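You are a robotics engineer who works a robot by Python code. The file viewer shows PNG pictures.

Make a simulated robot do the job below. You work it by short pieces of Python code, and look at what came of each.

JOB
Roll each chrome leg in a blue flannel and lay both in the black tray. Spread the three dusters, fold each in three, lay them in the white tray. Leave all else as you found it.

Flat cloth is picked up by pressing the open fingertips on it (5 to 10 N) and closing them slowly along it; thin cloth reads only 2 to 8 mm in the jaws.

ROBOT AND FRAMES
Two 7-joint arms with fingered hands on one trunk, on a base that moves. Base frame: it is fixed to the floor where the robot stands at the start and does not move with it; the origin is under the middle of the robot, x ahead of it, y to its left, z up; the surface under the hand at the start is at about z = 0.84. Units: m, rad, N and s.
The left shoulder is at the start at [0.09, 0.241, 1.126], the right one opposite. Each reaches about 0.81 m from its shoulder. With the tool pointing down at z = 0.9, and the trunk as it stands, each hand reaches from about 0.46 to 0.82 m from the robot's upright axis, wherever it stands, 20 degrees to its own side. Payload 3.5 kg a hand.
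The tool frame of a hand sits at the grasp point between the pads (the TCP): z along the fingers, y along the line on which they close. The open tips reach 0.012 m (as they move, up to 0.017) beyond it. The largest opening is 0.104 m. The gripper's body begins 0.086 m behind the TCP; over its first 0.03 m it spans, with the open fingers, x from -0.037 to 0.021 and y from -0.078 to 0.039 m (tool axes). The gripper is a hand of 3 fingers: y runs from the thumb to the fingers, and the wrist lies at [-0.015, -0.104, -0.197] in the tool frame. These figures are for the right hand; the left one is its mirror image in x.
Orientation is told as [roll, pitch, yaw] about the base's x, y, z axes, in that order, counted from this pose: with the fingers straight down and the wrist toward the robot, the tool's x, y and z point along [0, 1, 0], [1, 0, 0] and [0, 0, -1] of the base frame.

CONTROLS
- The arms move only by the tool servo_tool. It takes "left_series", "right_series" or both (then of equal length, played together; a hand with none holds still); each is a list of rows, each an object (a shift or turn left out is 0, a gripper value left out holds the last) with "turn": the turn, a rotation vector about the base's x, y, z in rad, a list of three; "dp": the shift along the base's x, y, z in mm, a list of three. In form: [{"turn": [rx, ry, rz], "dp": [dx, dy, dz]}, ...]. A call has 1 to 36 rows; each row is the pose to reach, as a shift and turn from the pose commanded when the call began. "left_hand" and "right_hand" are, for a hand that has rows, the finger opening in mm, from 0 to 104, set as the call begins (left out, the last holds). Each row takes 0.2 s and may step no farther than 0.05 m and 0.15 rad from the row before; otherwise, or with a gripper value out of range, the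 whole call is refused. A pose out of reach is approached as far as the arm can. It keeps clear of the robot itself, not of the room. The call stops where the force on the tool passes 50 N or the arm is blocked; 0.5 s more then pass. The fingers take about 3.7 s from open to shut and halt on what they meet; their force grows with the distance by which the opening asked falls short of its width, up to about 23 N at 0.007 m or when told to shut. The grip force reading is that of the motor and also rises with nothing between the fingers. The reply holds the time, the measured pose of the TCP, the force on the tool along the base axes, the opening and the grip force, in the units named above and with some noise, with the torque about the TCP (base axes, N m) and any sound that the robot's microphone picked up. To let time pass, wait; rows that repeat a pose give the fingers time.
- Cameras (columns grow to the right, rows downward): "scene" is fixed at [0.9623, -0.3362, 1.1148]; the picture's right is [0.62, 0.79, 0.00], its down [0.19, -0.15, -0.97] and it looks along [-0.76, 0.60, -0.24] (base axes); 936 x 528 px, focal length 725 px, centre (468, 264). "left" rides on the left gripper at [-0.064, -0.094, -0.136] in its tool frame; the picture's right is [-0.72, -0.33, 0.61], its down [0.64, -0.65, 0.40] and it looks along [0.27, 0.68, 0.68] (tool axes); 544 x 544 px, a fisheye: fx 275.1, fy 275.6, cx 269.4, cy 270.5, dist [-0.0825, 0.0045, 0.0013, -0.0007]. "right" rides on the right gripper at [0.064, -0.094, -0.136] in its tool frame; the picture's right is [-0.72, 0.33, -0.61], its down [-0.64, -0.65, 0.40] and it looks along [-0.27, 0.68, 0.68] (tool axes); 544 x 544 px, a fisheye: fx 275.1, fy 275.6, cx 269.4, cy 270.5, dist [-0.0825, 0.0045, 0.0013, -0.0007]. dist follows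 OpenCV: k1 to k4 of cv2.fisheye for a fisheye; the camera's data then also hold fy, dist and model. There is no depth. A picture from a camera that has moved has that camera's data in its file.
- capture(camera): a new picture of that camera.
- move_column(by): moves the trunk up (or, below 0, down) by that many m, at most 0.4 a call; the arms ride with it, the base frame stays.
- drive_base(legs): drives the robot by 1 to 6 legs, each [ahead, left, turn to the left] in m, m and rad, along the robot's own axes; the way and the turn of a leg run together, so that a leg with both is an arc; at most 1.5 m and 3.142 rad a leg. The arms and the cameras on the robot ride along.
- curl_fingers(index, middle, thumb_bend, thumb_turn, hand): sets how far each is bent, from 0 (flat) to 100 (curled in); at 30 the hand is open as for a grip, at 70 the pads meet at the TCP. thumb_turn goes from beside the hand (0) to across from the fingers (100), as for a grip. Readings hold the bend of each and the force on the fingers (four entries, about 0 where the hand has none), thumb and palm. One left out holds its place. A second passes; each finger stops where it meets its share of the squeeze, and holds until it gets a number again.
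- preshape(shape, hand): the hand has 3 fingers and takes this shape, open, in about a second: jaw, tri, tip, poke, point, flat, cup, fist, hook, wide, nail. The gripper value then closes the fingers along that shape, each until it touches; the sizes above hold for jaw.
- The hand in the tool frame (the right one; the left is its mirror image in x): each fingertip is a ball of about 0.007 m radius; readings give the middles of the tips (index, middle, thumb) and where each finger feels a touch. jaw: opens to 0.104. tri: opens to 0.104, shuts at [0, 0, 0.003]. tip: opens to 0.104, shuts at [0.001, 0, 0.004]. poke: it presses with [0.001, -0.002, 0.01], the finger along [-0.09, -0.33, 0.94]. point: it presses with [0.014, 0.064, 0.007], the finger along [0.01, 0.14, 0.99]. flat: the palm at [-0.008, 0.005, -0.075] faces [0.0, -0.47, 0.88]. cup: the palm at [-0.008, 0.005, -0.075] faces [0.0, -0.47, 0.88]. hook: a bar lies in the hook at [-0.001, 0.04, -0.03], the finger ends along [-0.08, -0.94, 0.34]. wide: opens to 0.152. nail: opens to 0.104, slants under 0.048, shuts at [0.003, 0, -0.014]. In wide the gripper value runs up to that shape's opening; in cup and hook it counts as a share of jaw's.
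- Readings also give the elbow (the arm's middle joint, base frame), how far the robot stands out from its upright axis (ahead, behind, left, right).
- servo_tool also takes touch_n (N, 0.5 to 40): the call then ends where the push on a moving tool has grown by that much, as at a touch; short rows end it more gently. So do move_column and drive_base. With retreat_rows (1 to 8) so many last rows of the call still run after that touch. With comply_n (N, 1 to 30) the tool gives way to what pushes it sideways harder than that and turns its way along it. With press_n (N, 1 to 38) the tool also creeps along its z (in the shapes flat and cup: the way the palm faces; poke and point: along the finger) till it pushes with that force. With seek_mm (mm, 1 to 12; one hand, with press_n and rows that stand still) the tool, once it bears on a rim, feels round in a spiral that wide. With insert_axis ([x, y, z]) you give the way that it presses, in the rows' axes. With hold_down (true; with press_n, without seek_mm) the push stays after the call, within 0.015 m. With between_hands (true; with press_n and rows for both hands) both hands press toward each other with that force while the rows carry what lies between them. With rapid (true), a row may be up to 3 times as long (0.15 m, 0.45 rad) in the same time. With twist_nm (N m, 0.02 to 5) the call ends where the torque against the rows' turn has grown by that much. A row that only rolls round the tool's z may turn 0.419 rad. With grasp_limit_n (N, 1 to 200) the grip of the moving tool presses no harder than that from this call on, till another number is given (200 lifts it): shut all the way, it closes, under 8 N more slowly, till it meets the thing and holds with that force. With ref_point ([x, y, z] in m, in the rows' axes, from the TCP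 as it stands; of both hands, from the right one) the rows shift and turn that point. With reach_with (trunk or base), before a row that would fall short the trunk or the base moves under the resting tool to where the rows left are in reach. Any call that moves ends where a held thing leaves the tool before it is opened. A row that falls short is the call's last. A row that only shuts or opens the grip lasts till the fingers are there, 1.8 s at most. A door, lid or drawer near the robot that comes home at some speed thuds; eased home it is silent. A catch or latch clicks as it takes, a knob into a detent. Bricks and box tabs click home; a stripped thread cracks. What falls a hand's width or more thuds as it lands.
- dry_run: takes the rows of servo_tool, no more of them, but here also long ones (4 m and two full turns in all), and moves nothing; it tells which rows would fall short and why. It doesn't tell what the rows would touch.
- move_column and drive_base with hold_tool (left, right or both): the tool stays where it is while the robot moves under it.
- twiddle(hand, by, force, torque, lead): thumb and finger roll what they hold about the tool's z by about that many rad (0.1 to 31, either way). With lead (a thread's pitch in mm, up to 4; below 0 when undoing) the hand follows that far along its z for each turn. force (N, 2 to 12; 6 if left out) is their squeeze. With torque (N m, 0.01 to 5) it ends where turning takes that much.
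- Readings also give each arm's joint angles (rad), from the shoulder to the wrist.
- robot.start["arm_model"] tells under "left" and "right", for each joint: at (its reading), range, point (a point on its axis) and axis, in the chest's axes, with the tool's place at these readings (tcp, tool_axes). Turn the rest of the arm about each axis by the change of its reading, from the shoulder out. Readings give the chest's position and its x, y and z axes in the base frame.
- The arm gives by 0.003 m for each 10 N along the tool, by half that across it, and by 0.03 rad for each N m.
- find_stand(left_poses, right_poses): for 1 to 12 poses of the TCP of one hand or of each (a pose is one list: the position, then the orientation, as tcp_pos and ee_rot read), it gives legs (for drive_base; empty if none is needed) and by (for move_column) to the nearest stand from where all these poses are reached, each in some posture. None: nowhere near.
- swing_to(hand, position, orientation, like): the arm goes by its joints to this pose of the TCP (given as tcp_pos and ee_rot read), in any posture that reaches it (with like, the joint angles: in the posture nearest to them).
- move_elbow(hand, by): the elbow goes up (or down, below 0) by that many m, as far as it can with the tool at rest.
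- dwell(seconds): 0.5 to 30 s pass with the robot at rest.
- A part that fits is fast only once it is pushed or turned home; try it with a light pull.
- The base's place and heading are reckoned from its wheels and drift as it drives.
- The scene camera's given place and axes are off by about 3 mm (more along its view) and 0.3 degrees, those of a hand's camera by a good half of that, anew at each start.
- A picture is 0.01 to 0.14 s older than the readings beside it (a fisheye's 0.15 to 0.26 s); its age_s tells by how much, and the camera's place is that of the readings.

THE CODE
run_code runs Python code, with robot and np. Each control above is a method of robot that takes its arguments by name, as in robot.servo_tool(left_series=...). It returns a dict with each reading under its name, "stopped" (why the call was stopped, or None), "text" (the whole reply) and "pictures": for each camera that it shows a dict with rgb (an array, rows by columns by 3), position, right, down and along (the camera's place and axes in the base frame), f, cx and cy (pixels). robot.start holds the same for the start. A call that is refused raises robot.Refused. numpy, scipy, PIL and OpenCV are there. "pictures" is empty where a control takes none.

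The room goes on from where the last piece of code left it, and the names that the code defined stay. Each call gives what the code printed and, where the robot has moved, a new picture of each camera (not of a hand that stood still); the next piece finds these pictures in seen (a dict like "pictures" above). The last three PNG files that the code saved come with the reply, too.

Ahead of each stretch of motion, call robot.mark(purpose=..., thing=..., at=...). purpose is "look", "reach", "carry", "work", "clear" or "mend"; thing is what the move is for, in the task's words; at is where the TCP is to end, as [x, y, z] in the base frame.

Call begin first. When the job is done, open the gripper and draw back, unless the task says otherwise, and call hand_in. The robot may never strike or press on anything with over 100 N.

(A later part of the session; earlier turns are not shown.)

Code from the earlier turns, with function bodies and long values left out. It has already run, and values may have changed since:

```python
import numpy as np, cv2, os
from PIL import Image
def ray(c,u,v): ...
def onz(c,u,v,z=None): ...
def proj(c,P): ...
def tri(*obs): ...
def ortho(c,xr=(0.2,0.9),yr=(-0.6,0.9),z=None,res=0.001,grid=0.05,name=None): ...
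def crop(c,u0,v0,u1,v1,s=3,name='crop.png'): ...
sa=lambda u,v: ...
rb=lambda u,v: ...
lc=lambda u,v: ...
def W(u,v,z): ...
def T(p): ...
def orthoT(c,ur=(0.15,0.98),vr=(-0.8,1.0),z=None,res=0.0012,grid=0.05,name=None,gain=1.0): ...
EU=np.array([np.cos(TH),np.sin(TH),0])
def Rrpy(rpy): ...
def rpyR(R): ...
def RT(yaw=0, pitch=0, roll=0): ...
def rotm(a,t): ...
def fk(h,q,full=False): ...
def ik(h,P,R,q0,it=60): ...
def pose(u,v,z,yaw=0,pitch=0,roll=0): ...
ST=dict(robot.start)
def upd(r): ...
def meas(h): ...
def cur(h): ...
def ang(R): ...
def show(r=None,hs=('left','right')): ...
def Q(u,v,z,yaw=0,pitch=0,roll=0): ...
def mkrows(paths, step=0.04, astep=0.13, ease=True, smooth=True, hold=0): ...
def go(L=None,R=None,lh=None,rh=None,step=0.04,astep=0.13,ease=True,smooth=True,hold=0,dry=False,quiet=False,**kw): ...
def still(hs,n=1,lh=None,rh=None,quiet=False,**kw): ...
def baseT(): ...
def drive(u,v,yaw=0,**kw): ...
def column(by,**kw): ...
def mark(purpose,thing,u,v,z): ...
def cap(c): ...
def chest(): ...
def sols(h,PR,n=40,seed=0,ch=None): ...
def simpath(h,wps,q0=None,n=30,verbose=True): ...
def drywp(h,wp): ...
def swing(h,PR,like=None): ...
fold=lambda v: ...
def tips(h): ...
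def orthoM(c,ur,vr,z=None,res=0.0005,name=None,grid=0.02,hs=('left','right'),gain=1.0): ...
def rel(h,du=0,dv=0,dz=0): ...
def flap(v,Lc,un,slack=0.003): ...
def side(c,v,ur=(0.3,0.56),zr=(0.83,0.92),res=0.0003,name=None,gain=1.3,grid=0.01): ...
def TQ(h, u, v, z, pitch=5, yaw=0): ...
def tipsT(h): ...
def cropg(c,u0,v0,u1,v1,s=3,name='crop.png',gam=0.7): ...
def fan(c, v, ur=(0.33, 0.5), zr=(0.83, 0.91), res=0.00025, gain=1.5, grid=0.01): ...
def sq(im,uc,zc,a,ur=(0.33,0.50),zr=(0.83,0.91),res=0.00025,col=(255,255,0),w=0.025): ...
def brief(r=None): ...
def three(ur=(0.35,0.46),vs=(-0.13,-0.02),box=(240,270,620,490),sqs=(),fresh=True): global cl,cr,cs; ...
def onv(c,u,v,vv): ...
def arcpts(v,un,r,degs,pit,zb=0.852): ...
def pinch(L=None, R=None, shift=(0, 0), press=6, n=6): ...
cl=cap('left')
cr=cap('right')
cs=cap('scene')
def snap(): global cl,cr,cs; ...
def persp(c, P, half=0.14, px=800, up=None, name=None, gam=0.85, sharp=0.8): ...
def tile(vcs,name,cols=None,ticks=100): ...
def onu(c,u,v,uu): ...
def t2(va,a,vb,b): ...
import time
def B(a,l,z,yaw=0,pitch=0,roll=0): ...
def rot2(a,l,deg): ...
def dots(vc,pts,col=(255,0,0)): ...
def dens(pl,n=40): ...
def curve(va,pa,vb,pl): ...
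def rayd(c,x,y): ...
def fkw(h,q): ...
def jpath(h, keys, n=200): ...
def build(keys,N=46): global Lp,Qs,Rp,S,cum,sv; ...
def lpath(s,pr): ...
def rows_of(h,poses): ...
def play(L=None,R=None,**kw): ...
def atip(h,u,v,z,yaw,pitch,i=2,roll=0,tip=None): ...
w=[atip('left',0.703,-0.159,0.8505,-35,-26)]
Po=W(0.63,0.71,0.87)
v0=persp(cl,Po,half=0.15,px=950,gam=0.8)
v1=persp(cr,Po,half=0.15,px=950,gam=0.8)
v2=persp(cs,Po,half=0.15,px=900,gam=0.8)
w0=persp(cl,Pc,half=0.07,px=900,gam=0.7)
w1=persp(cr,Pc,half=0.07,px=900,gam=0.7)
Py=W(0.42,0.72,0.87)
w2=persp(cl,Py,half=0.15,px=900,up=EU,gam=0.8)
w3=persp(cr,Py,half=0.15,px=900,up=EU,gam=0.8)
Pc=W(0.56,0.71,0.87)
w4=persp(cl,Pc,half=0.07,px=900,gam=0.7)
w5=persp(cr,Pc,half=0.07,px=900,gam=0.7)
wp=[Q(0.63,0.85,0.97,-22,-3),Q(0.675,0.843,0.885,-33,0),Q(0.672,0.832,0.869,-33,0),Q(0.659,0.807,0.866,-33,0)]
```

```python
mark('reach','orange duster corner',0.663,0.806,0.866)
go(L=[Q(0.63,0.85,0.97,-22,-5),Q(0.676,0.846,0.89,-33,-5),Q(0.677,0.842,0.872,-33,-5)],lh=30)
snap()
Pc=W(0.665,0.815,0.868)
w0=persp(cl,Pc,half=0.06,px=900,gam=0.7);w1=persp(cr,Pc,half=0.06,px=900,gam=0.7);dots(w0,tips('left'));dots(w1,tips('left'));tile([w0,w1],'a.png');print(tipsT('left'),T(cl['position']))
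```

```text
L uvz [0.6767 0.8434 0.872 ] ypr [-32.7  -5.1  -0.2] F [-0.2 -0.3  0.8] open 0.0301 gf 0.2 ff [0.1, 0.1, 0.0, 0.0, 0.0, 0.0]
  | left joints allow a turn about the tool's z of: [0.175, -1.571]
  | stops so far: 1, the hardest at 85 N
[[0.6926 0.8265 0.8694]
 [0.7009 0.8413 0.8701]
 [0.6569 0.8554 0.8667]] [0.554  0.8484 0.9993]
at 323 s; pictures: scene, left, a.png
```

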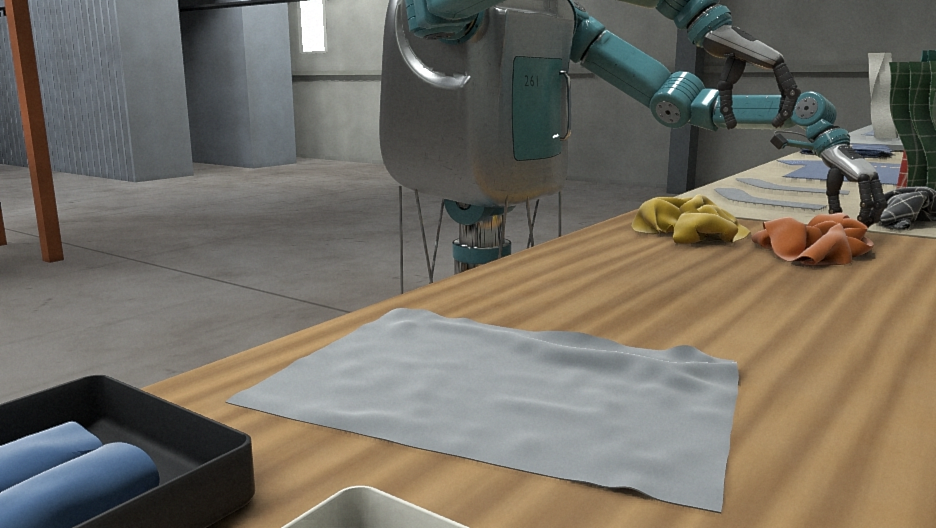

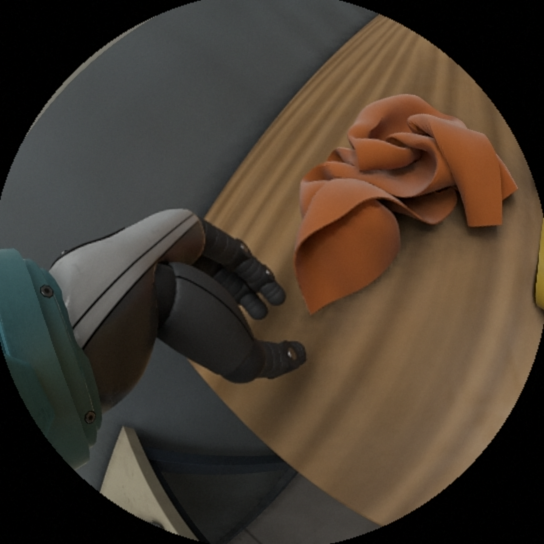

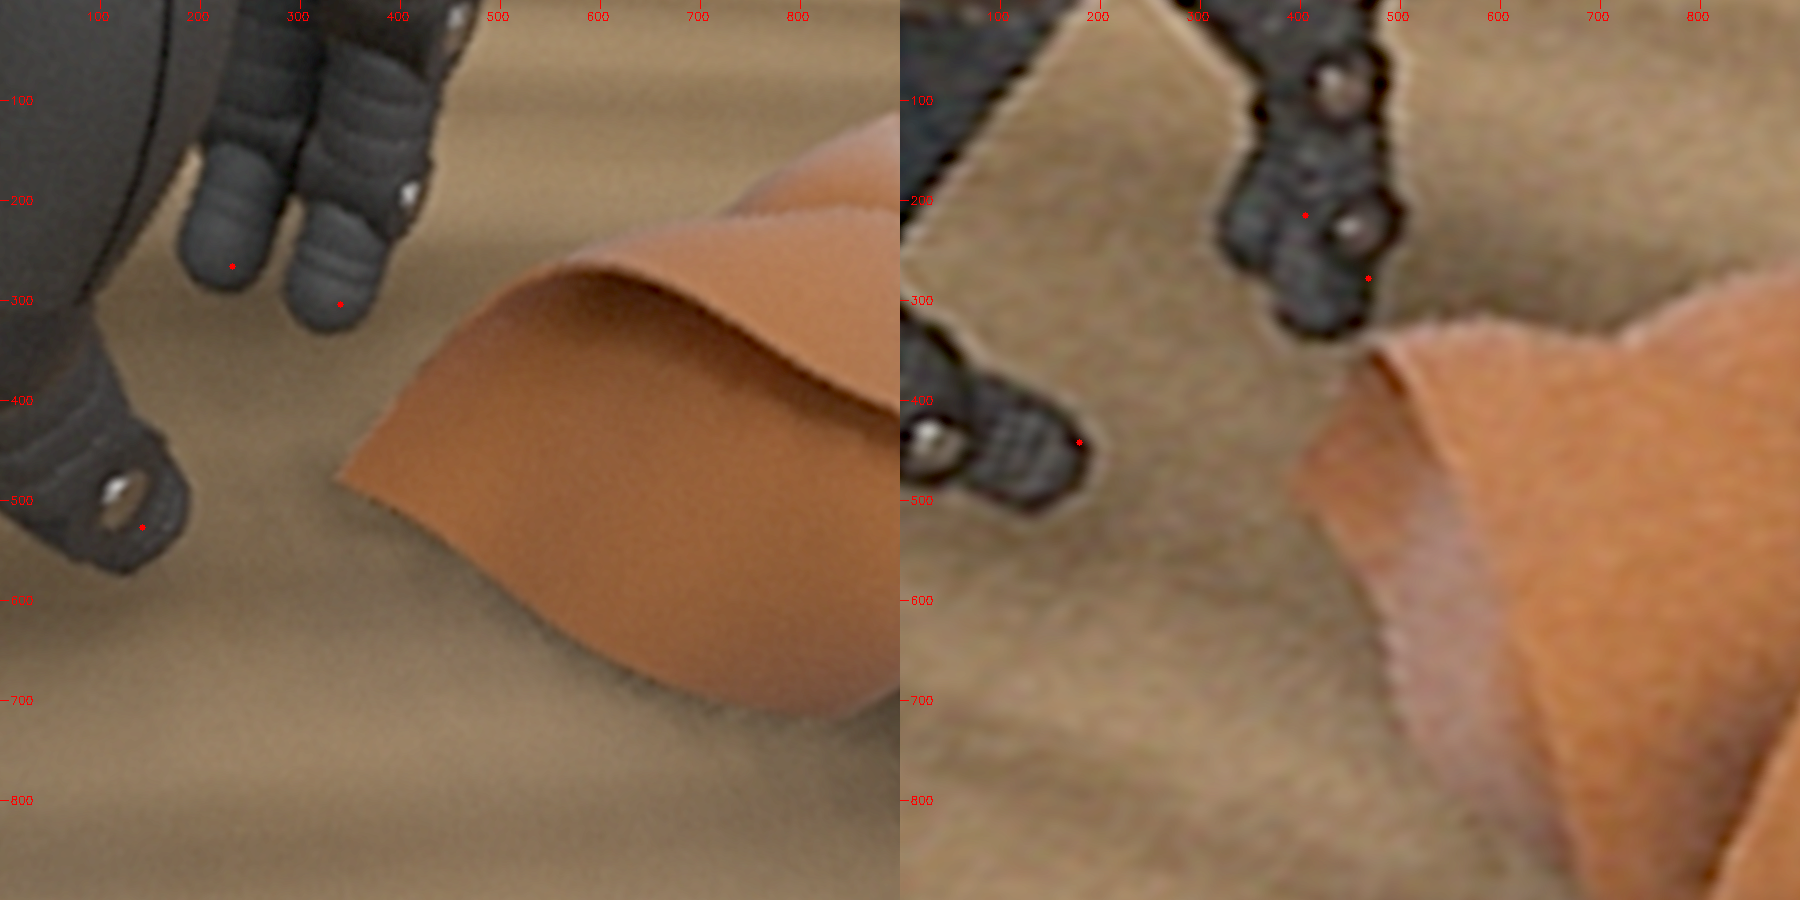

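```python
print(t2(v0,(99,418),w0,(334,478)),t2(v0,(168,343),w0,(570,266)),t2(w1,(392,485),w0,(334,478)))
curve(w0,[(400,395),(480,310),(420,520),(520,600)],v0,[(168,343),(135,365),(99,418),(150,450),(200,497),(260,517)])
```

```text
(array([0.683 , 0.8276, 0.8422]), [0.0003, 0.0003]) (array([0.6756, 0.7999, 0.8904]), [0.0001, 0.0001]) (array([0.6674, 0.8292, 0.8569]), [0.0025, 0.0025])
(400, 395) [121. 385.] [0.6845 0.8181 0.8583] 0.0001
(480, 310) [168. 343.] [0.7011 0.8025 0.8583] 0.0011
(420, 520) [134. 440.] [0.6711 0.8161 0.8452] 0.0001
(520, 600) [178. 477.] [0.6577 0.803  0.8414] 0.0002
at 323 s; pictures: none, as the robot has not moved
```

```python
oL=np.array([10,18]);oR=np.array([47,-15])
for n,a,b in[('corner',(334,478),(392,485)),('arch',(585,266),(472,345)),('low',(600,645),(485,660))]:print(n,t2(w0,np.array(a)+oL,w1,np.array(b)+oR))
curve(w0,[tuple(np.array(p)+oL) for p in [(400,395),(480,310),(420,520),(520,600),(620,660)]],w1,[np.array(p)+oR for p in [(472,345),(440,385),(392,485),(430,545),(475,600),(490,700),(540,770)]])
vv=persp(cs,W(0.66,0.79,0.87),half=0.07,px=900,gam=0.7);dots(vv,tips('left'));tile([vv],'a.png')
```

```text
corner (array([0.6734, 0.8274, 0.8494]), [0.0001, 0.0001])
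arch (array([0.6688, 0.7987, 0.893 ]), [0.0002, 0.0002])
low (array([0.6429, 0.7961, 0.8541]), [0.0038, 0.0038])
(np.int64(410), np.int64(413)) [470. 406.] [0.6752 0.8185 0.8644] 0.0001
(np.int64(490), np.int64(328)) [510. 341.] [0.6768 0.8086 0.8787] 0.0
(np.int64(430), np.int64(538)) [483. 537.] [0.665  0.8159 0.8487] 0.0
(np.int64(530), np.int64(618)) [531. 647.] [0.6527 0.803  0.8444] 0.0
(np.int64(630), np.int64(678)) [572. 733.] [0.6415 0.7911 0.8443] 0.0001
at 323 s; pictures: a.png
```

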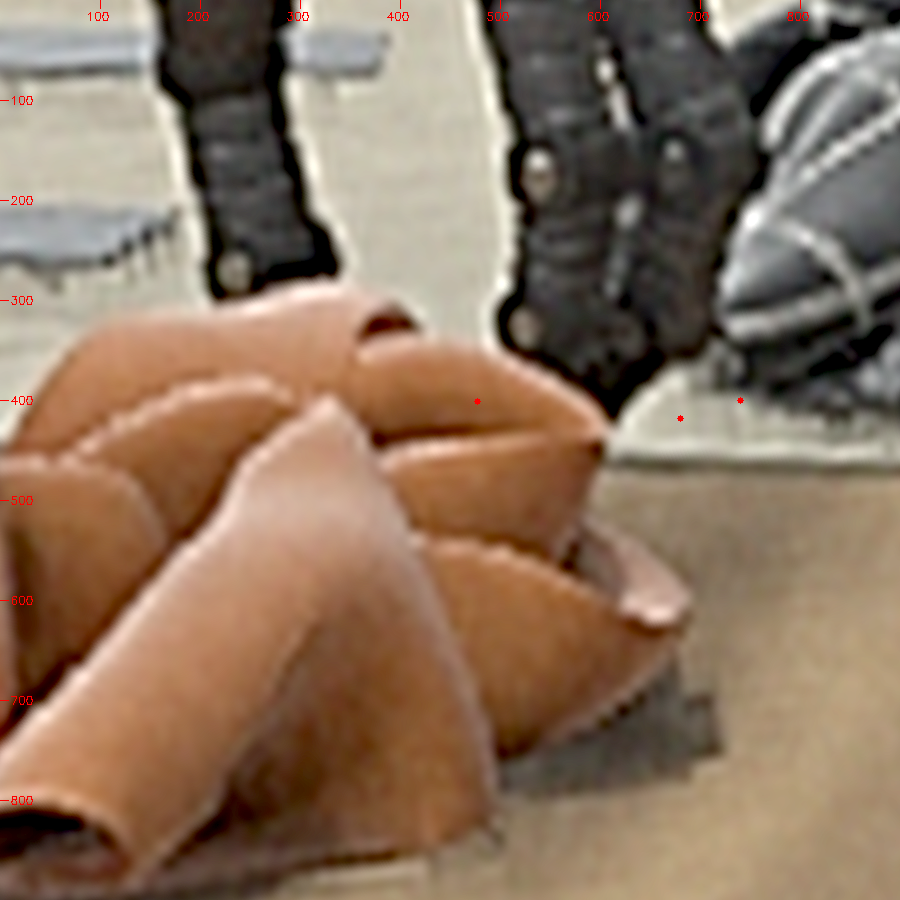

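```python
go(L=[Q(0.675,0.825,0.866,-33,-4),Q(0.667,0.804,0.865,-33,-4)],step=0.012,quiet=True)
c1=cap('left')
go(L=[Q(0.665,0.805,0.865,-33,-4)],lh=0,step=0.003,ease=False,hold=4)
c2=cap('left')
mark('carry','orange duster',0.66,0.80,0.92)
go(L=[Q(0.663,0.80,0.91,-30,-5)],step=0.02)
c3=cap('left')
tile([persp(c,Pc,half=0.08,px=640,gam=0.7) for c in(c1,c2,c3)],'a.png')
```

```text
L uvz [0.6654 0.8057 0.8652] ypr [-33.   -4.    0.2] F [ 0.8 -1.3  0.3] open 0.0 gf 0.0 ff [0.0, 0.0, 0.0, 0.0, 0.0, 0.0]
  | left joints allow a turn about the tool's z of: [0.349, -1.571]
  | stops so far: 1, the hardest at 85 N
L uvz [0.6629 0.801  0.9104] ypr [-29.9  -5.2  -0.1] F [ 0.  -1.4  0. ] open 0.0 gf 23.7 ff [0.0, 0.0, 0.0, 0.0, 0.0, 0.0]
  | left joints allow a turn about the tool's z of: [0.524, -1.571]
  | stops so far: 1, the hardest at 85 N
at 328 s; pictures: scene, left, a.png
```

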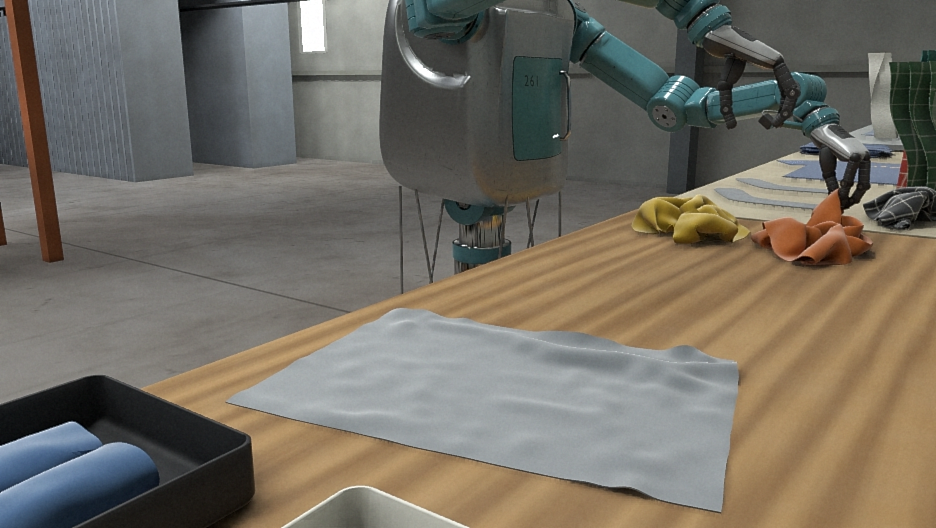

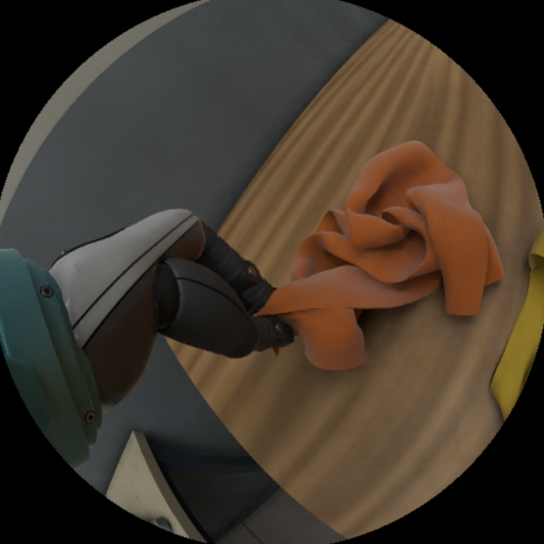

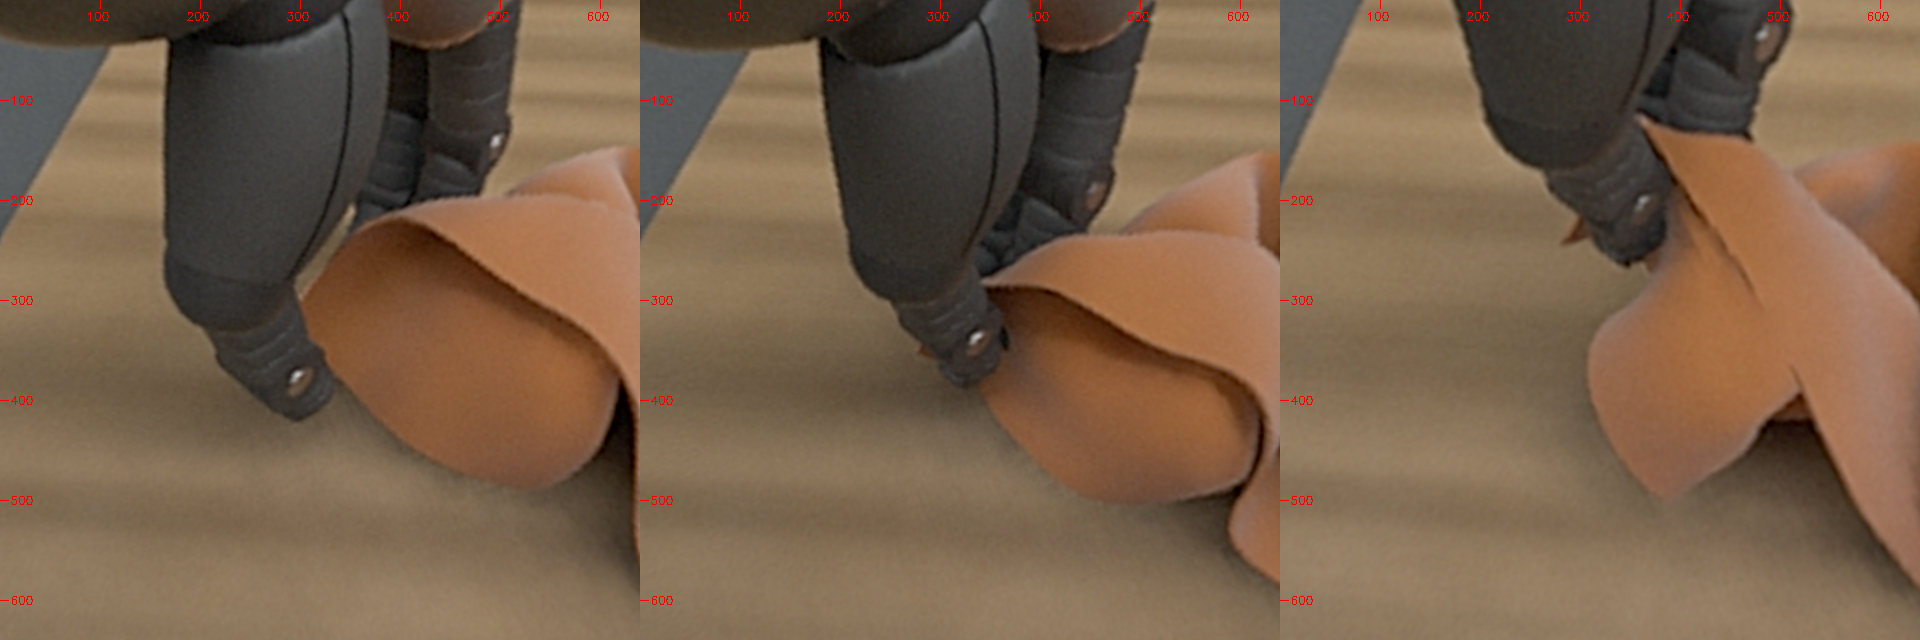

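```python
mark('carry','orange duster',0.64,0.88,1.10)
wp=[Q(0.655,0.85,1.0,-18,-10),Q(0.64,0.88,1.10,-5,-15)]
print(drywp('left',wp))
go(L=wp,step=0.03)
snap()
Po=W(0.63,0.80,0.95)
v0=persp(cl,Po,half=0.17,px=950,gam=0.8);v1=persp(cr,Po,half=0.17,px=950,gam=0.8);tile([v0,v1],'a.png')
v2=persp(cs,Po,half=0.17,px=900,gam=0.8);tile([v2],'c.png')
```

```text
every row is in reach
L uvz [0.6401 0.8807 1.1003] ypr [ -4.8 -15.1  -0.2] F [-0.5 -1.5 -0.1] open 0.0 gf 23.0 ff [0.1, 0.0, 0.0, 0.0, 0.0, 0.0]
  | left joints allow a turn about the tool's z of: [1.745, -2.094]
  | stops so far: 1, the hardest at 85 N
at 331 s; pictures: scene, left, a.png, c.png
```

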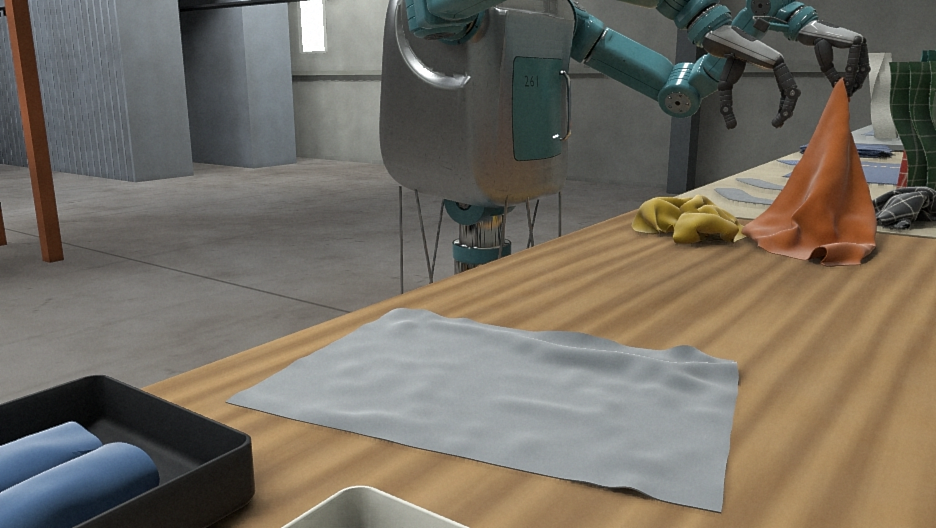

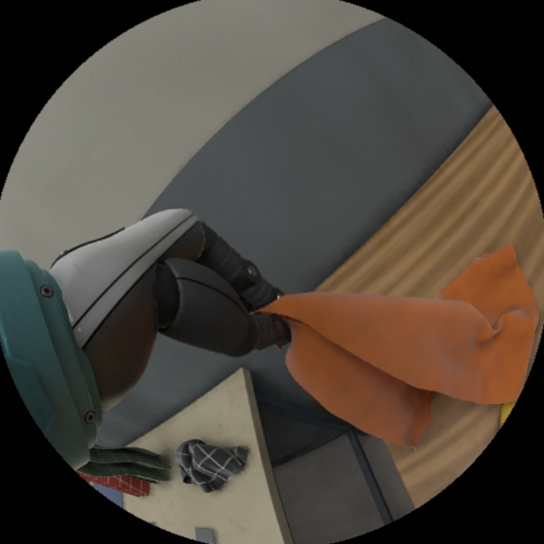

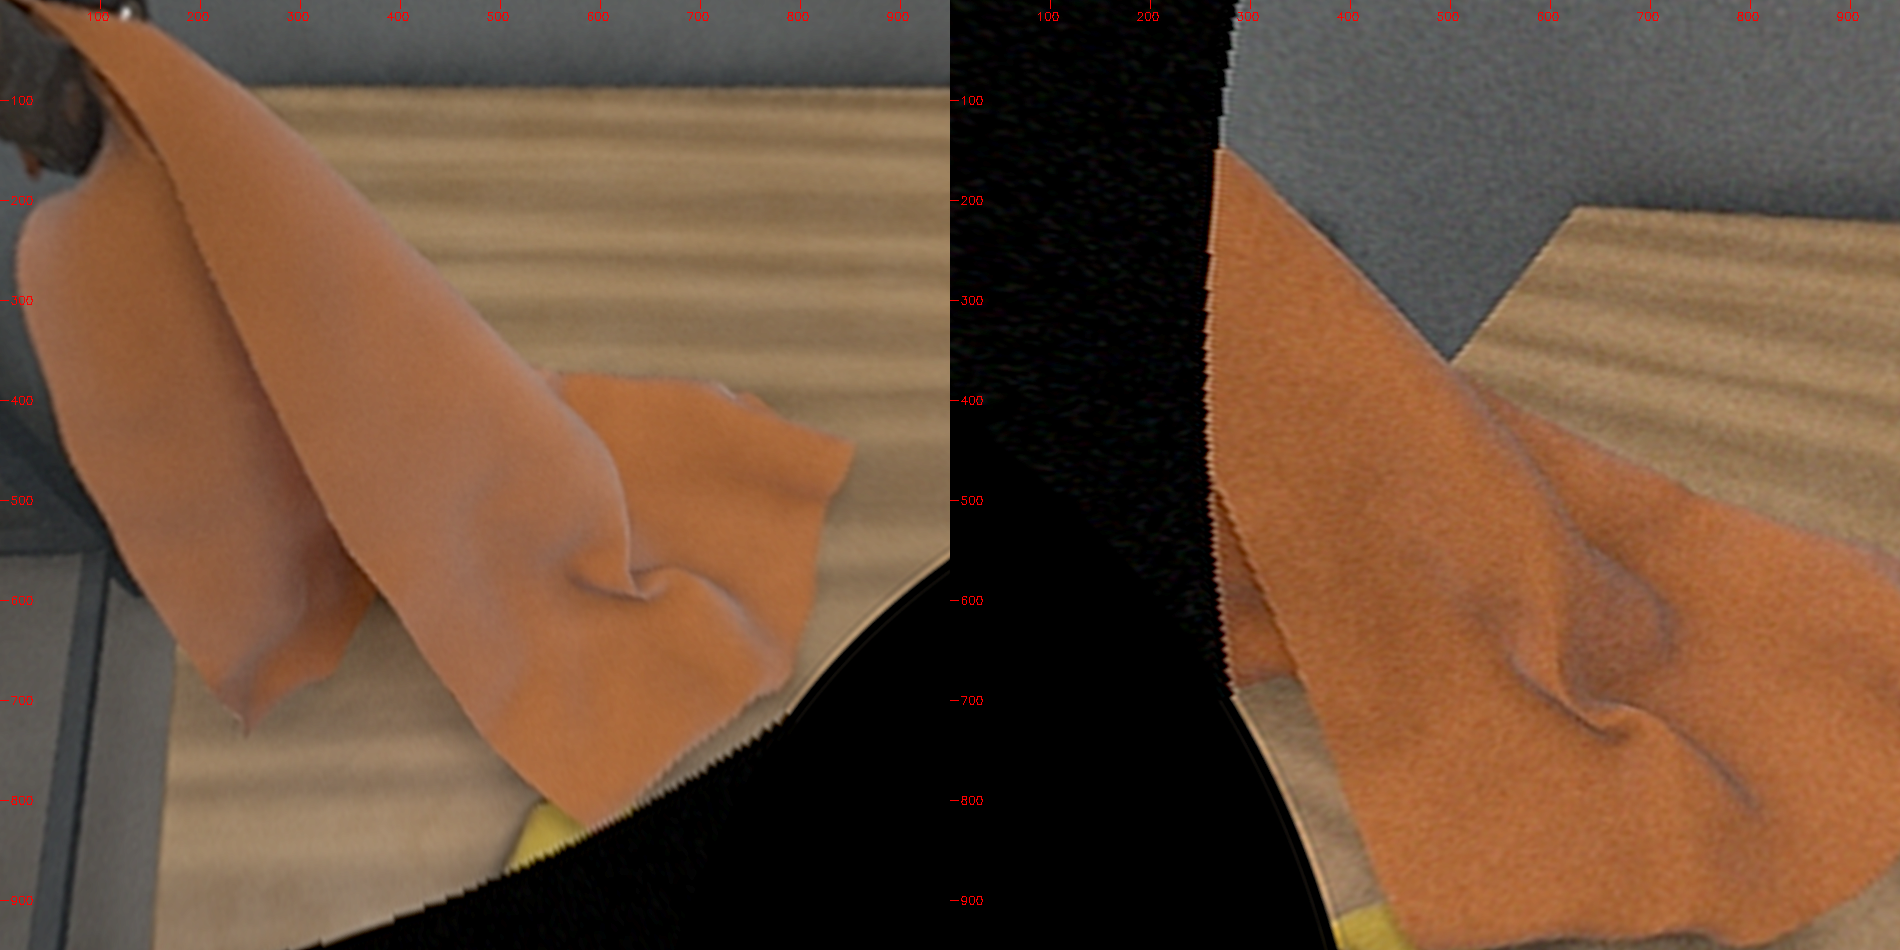

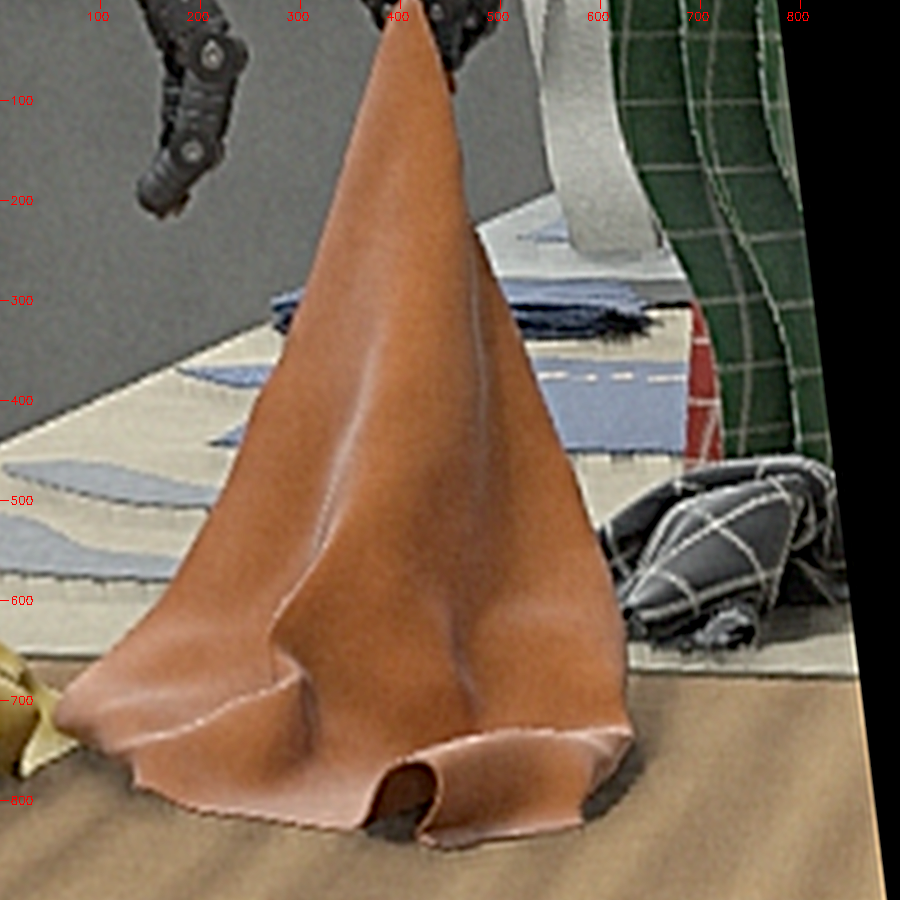

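```python
w0=persp(cl,W(0.61,0.85,0.88),half=0.12,px=950,gam=0.7);w1=persp(cr,W(0.58,0.73,0.87),half=0.17,px=950,gam=0.8);tile([w0,w1],'a.png')
print([tuple(T(onz(v0,243,730,z)).round(3)) for z in(0.845,0.86,0.88)],T(onz(v0,590,830,0.85)),T(onz(v0,852,442,0.85)),T(onz(v0,785,685,0.85)),T(cl['position']))
```

```text
[(np.float64(0.566), np.float64(0.901), np.float64(0.845)), (np.float64(0.564), np.float64(0.898), np.float64(0.86)), (np.float64(0.56), np.float64(0.894), np.float64(0.88))] [0.5116 0.7583 0.85  ] [0.681  0.5891 0.85  ] [0.5616 0.6596 0.85  ] [0.5093 0.829  1.2077]
at 331 s; pictures: a.png
```

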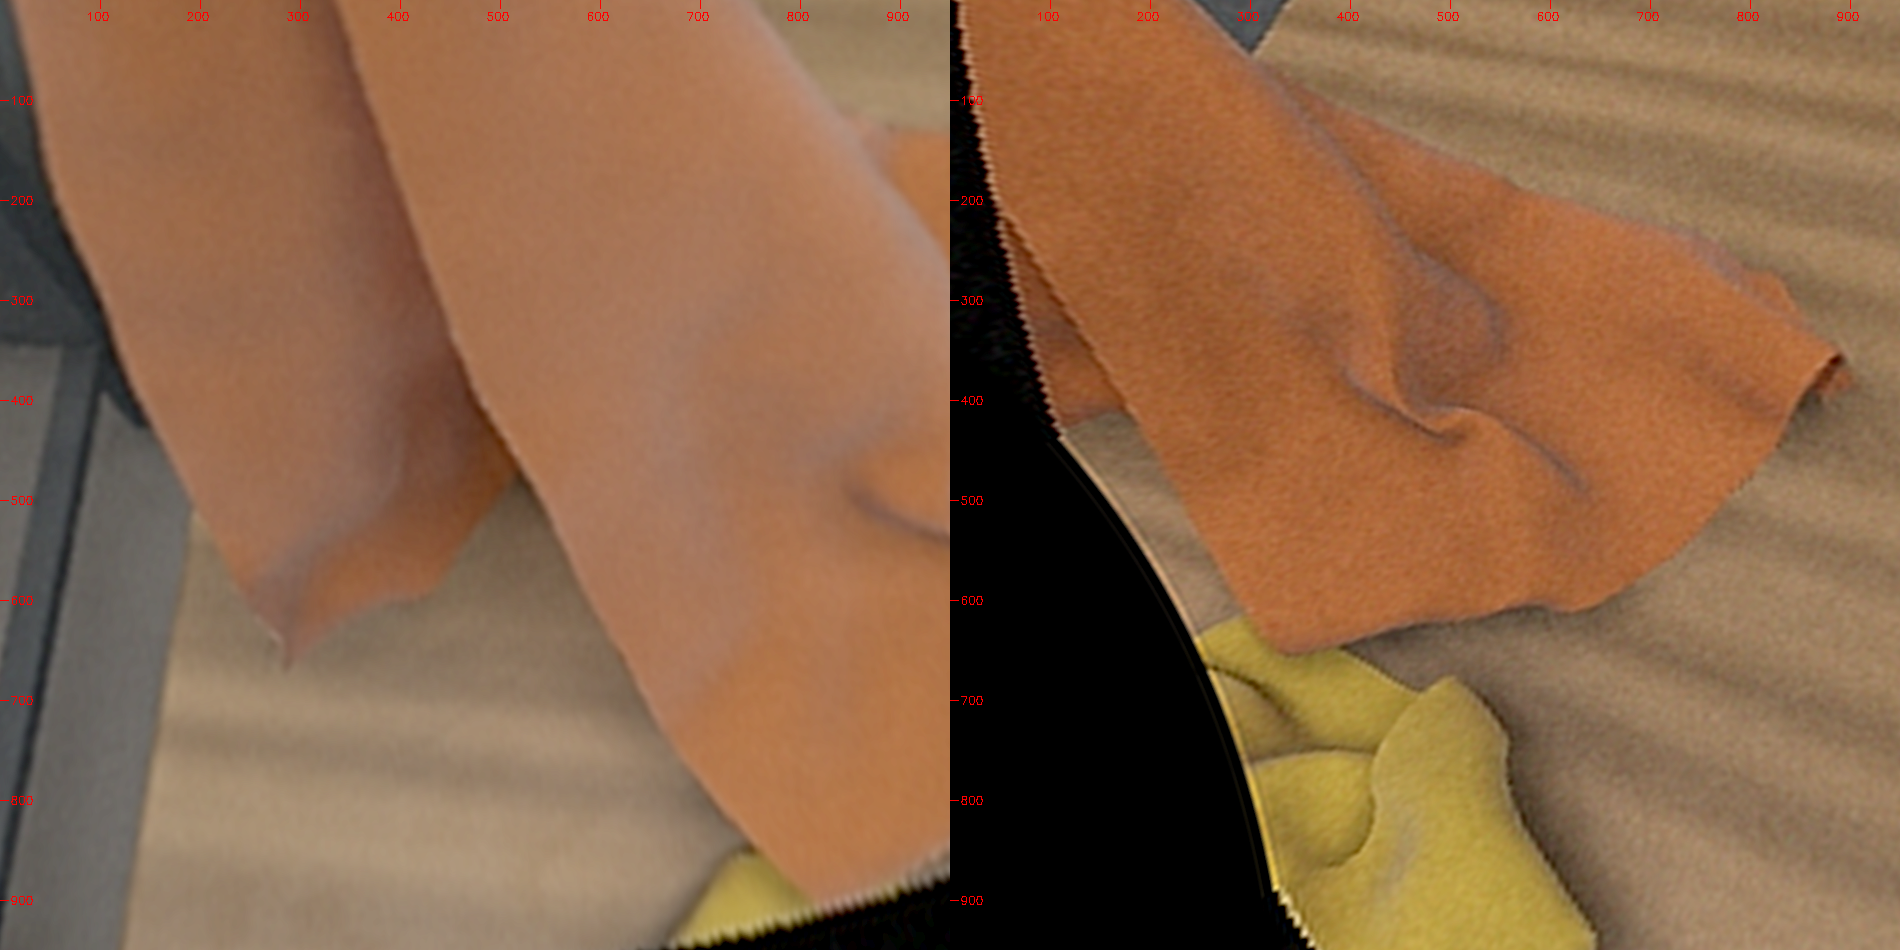

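```python
Lw=[B(0.61,0.16,1.25,20,-22),B(0.55,0.10,1.36,50,-25)];Rw=[B(0.51,-0.145,1.05,-10,-3,25),B(0.46,-0.13,1.03,-22,0,55)]
r=robot.dry_run(left_series=rows_of('left',Lw),right_series=rows_of('right',Rw));print(r['text'].split('\n')[0])
simpath('left',Lw);simpath('right',Rw)
if r['text'].startswith('every'):
    mark('carry','orange duster',0.54,0.37,1.36)
    go(L=Lw,R=Rw,rh=32,step=0.035)
    drive(-0.015,0.465,-20)
    time.sleep(3)
    snap()
    P=meas('left')[0].copy();P[2]=1.04
    v0=persp(cl,P+[0,0,0.08],half=0.16,px=900,up=EU,gam=0.7);v1=persp(cr,P,half=0.19,px=900,gam=0.7);v2=persp(cs,P,half=0.19,px=900,gam=0.7)
    tile([v0],'a.png');tile([v1,v2],'b.png')
```

```text
every row is in reach
[0.6126 0.8357 1.25  ] [ 1.42  0.19 -0.64  1.65  0.09 -1.96  0.77] elbow [0.354  0.9549 1.1863] err 0.0001
[0.5526 0.7757 1.36  ] [ 2.43 -0.01 -1.82  1.12  1.26 -1.98  1.64] elbow [0.2823 0.8825 1.4392] err 0.0001
[0.5124 0.5308 1.05  ] [ 1.68  0.94 -1.66  2.14  0.83 -1.04  1.73] elbow [0.2566 0.2065 1.2371] err 0.0
[0.4624 0.5458 1.03  ] [ 1.25  1.13 -1.55  2.39  0.14 -0.86  2.47] elbow [0.1951 0.1721 1.1747] err 0.0001
L uvz [0.5528 0.7765 1.3605] ypr [ 50.  -25.1   0.1] F [ 1.5 -0.3 -0.3] open 0.0 gf 22.7 ff [0.1, 0.1, 0.0, 0.0, 0.0, 0.0]
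R uvz [0.4628 0.5444 1.03  ] ypr [-22.    0.   55.1] F [ 1.7 -1.8 -3.9] open 0.0333 gf 0.1 ff [0.0, 0.0, 0.0, 0.0, 0.1, 0.1]
  | left joints allow a turn about the tool's z of: [2.443, -0.524]
  | right joints allow a turn about the tool's z of: [1.396, -0.698]
  | stops so far: 1, the hardest at 85 N
base [ -0.02     0.4599 -20.094 ]
L uvz [0.536  0.3659 1.3604] ypr [ 30.2 -25.1   0.1] F [ 0.7 -1.4  0.7] open 0.0 gf 23.2 ff [0.0, 0.0, 0.1, 0.0, 0.1, 0.0]
R uvz [0.3725 0.1782 1.0303] ypr [-41.9  -0.1  55. ] F [ 0.4 -2.4 -3.5] open 0.0333 gf 0.2 ff [0.0, 0.0, 0.0, 0.1, 0.1, 0.0]
  | stops so far: 1, the hardest at 85 N
at 341 s; pictures: scene, right, left, a.png, b.png
```

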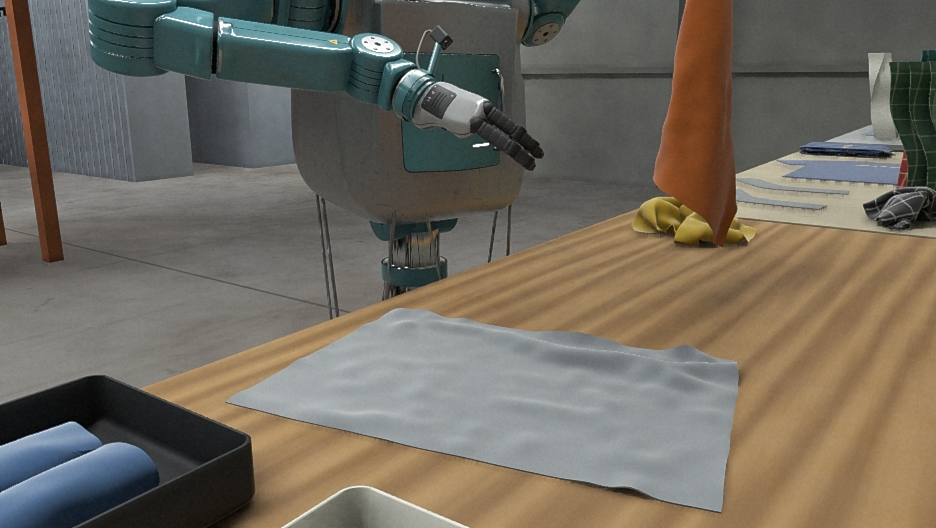

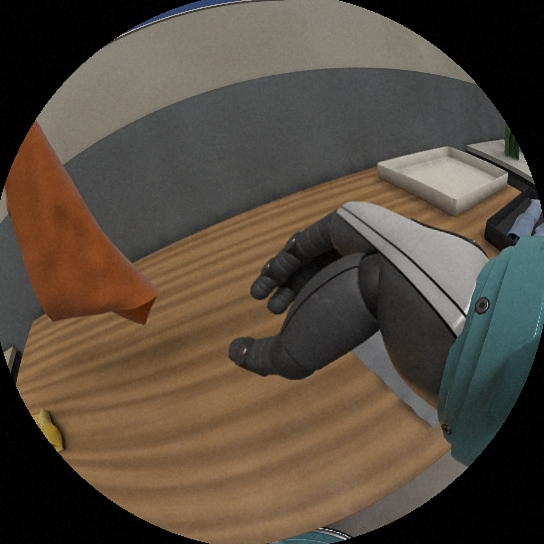

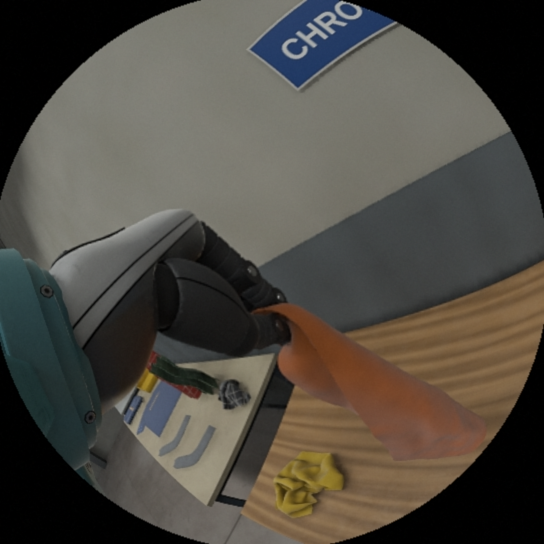

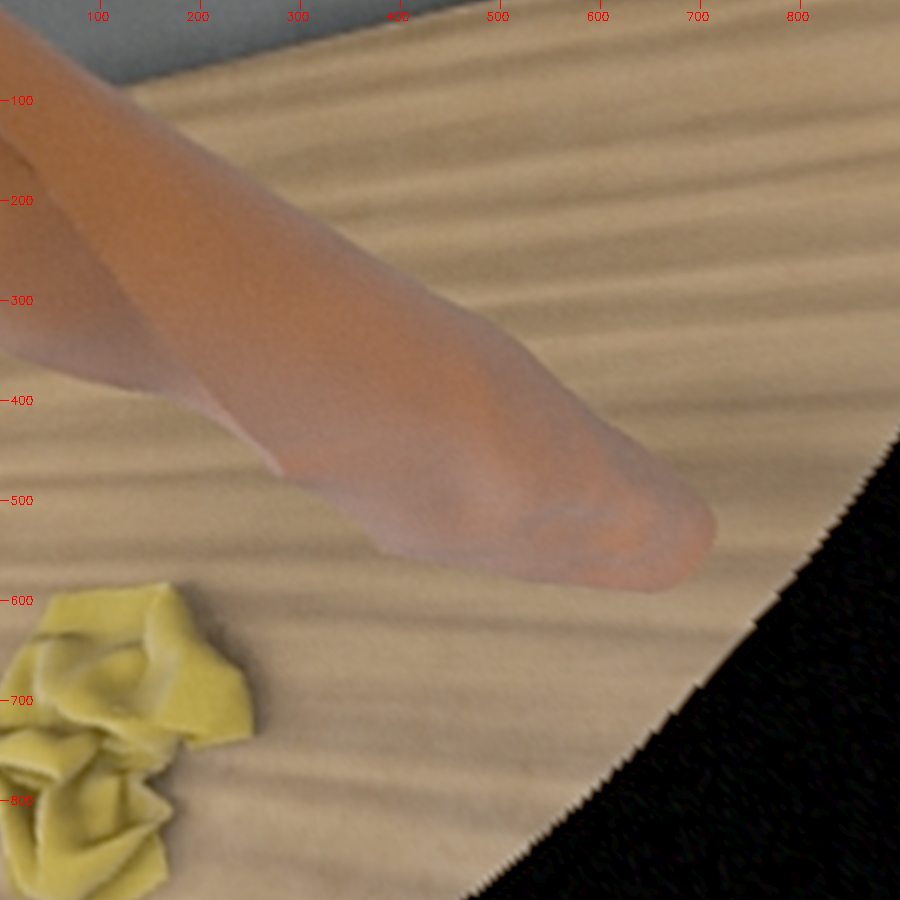

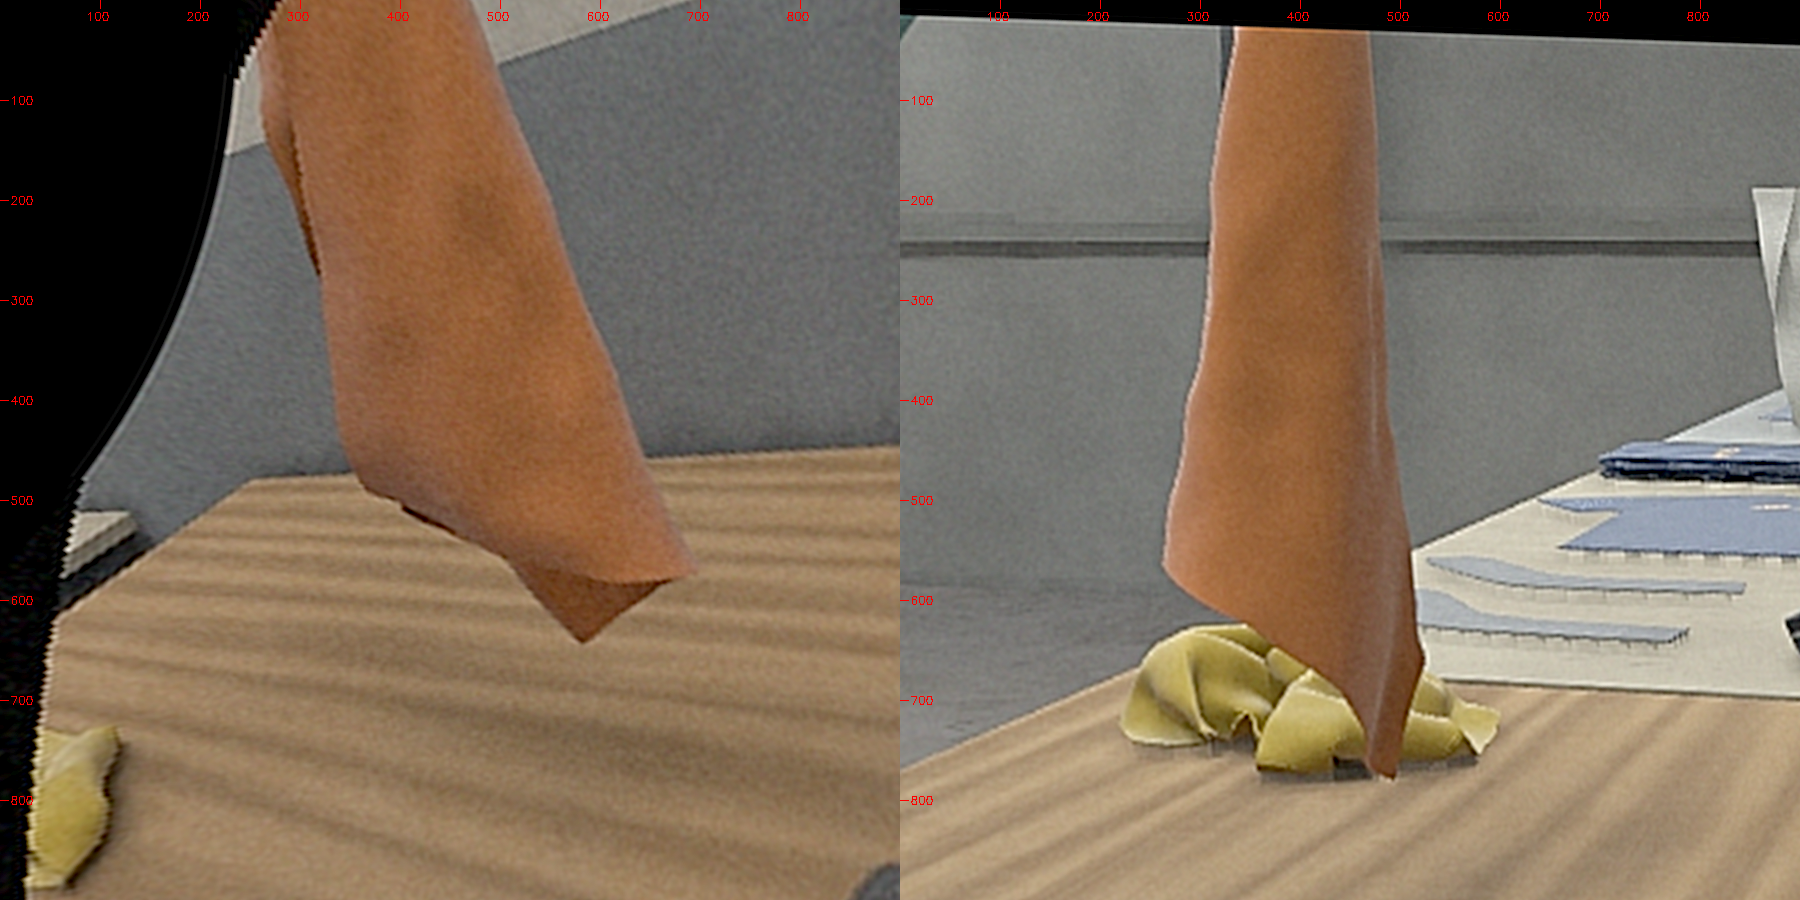

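```python
print('Fb',t2(v1,(368,489),v0,(385,550)),t2(v1,(368,489),v2,(265,568)))
print('R',t2(v1,(695,572),v0,(715,525)),t2(v1,(695,572),v2,(492,780)))
print('C',t2(v1,(586,643),v2,(524,665)),t2(v1,(586,643),v2,(492,780)))
Pb=W(0.5,0.38,0.99)
w0=persp(cl,Pb,half=0.10,px=640,up=EU,gam=0.7);w1=persp(cr,Pb,half=0.09,px=640,gam=0.6);w2=persp(cs,Pb,half=0.10,px=640,gam=0.7);tile([w0,w1,w2],'a.png')
vr_=persp(cs,meas('right')[0],half=0.07,px=700,gam=0.6);dots(vr_,tips('right'));tile([vr_],'b.png')
print(T(cl['position']),T(cr['position']))
```

```text
Fb (array([0.5233, 0.4204, 1.0303]), [0.0132, 0.0132]) (array([0.467 , 0.3585, 1.0206]), [0.0338, 0.0338])
R (array([0.5297, 0.2816, 0.984 ]), [0.0103, 0.0103]) (array([0.5851, 0.2852, 0.9324]), [0.0159, 0.0159])
C (array([0.5661, 0.3414, 0.9404]), [0.0157, 0.0157]) (array([0.5659, 0.3403, 0.9126]), [0.0077, 0.0077])
[0.4452 0.2386 1.4437] [0.2512 0.185  1.1594]
at 341 s; pictures: a.png, b.png
```

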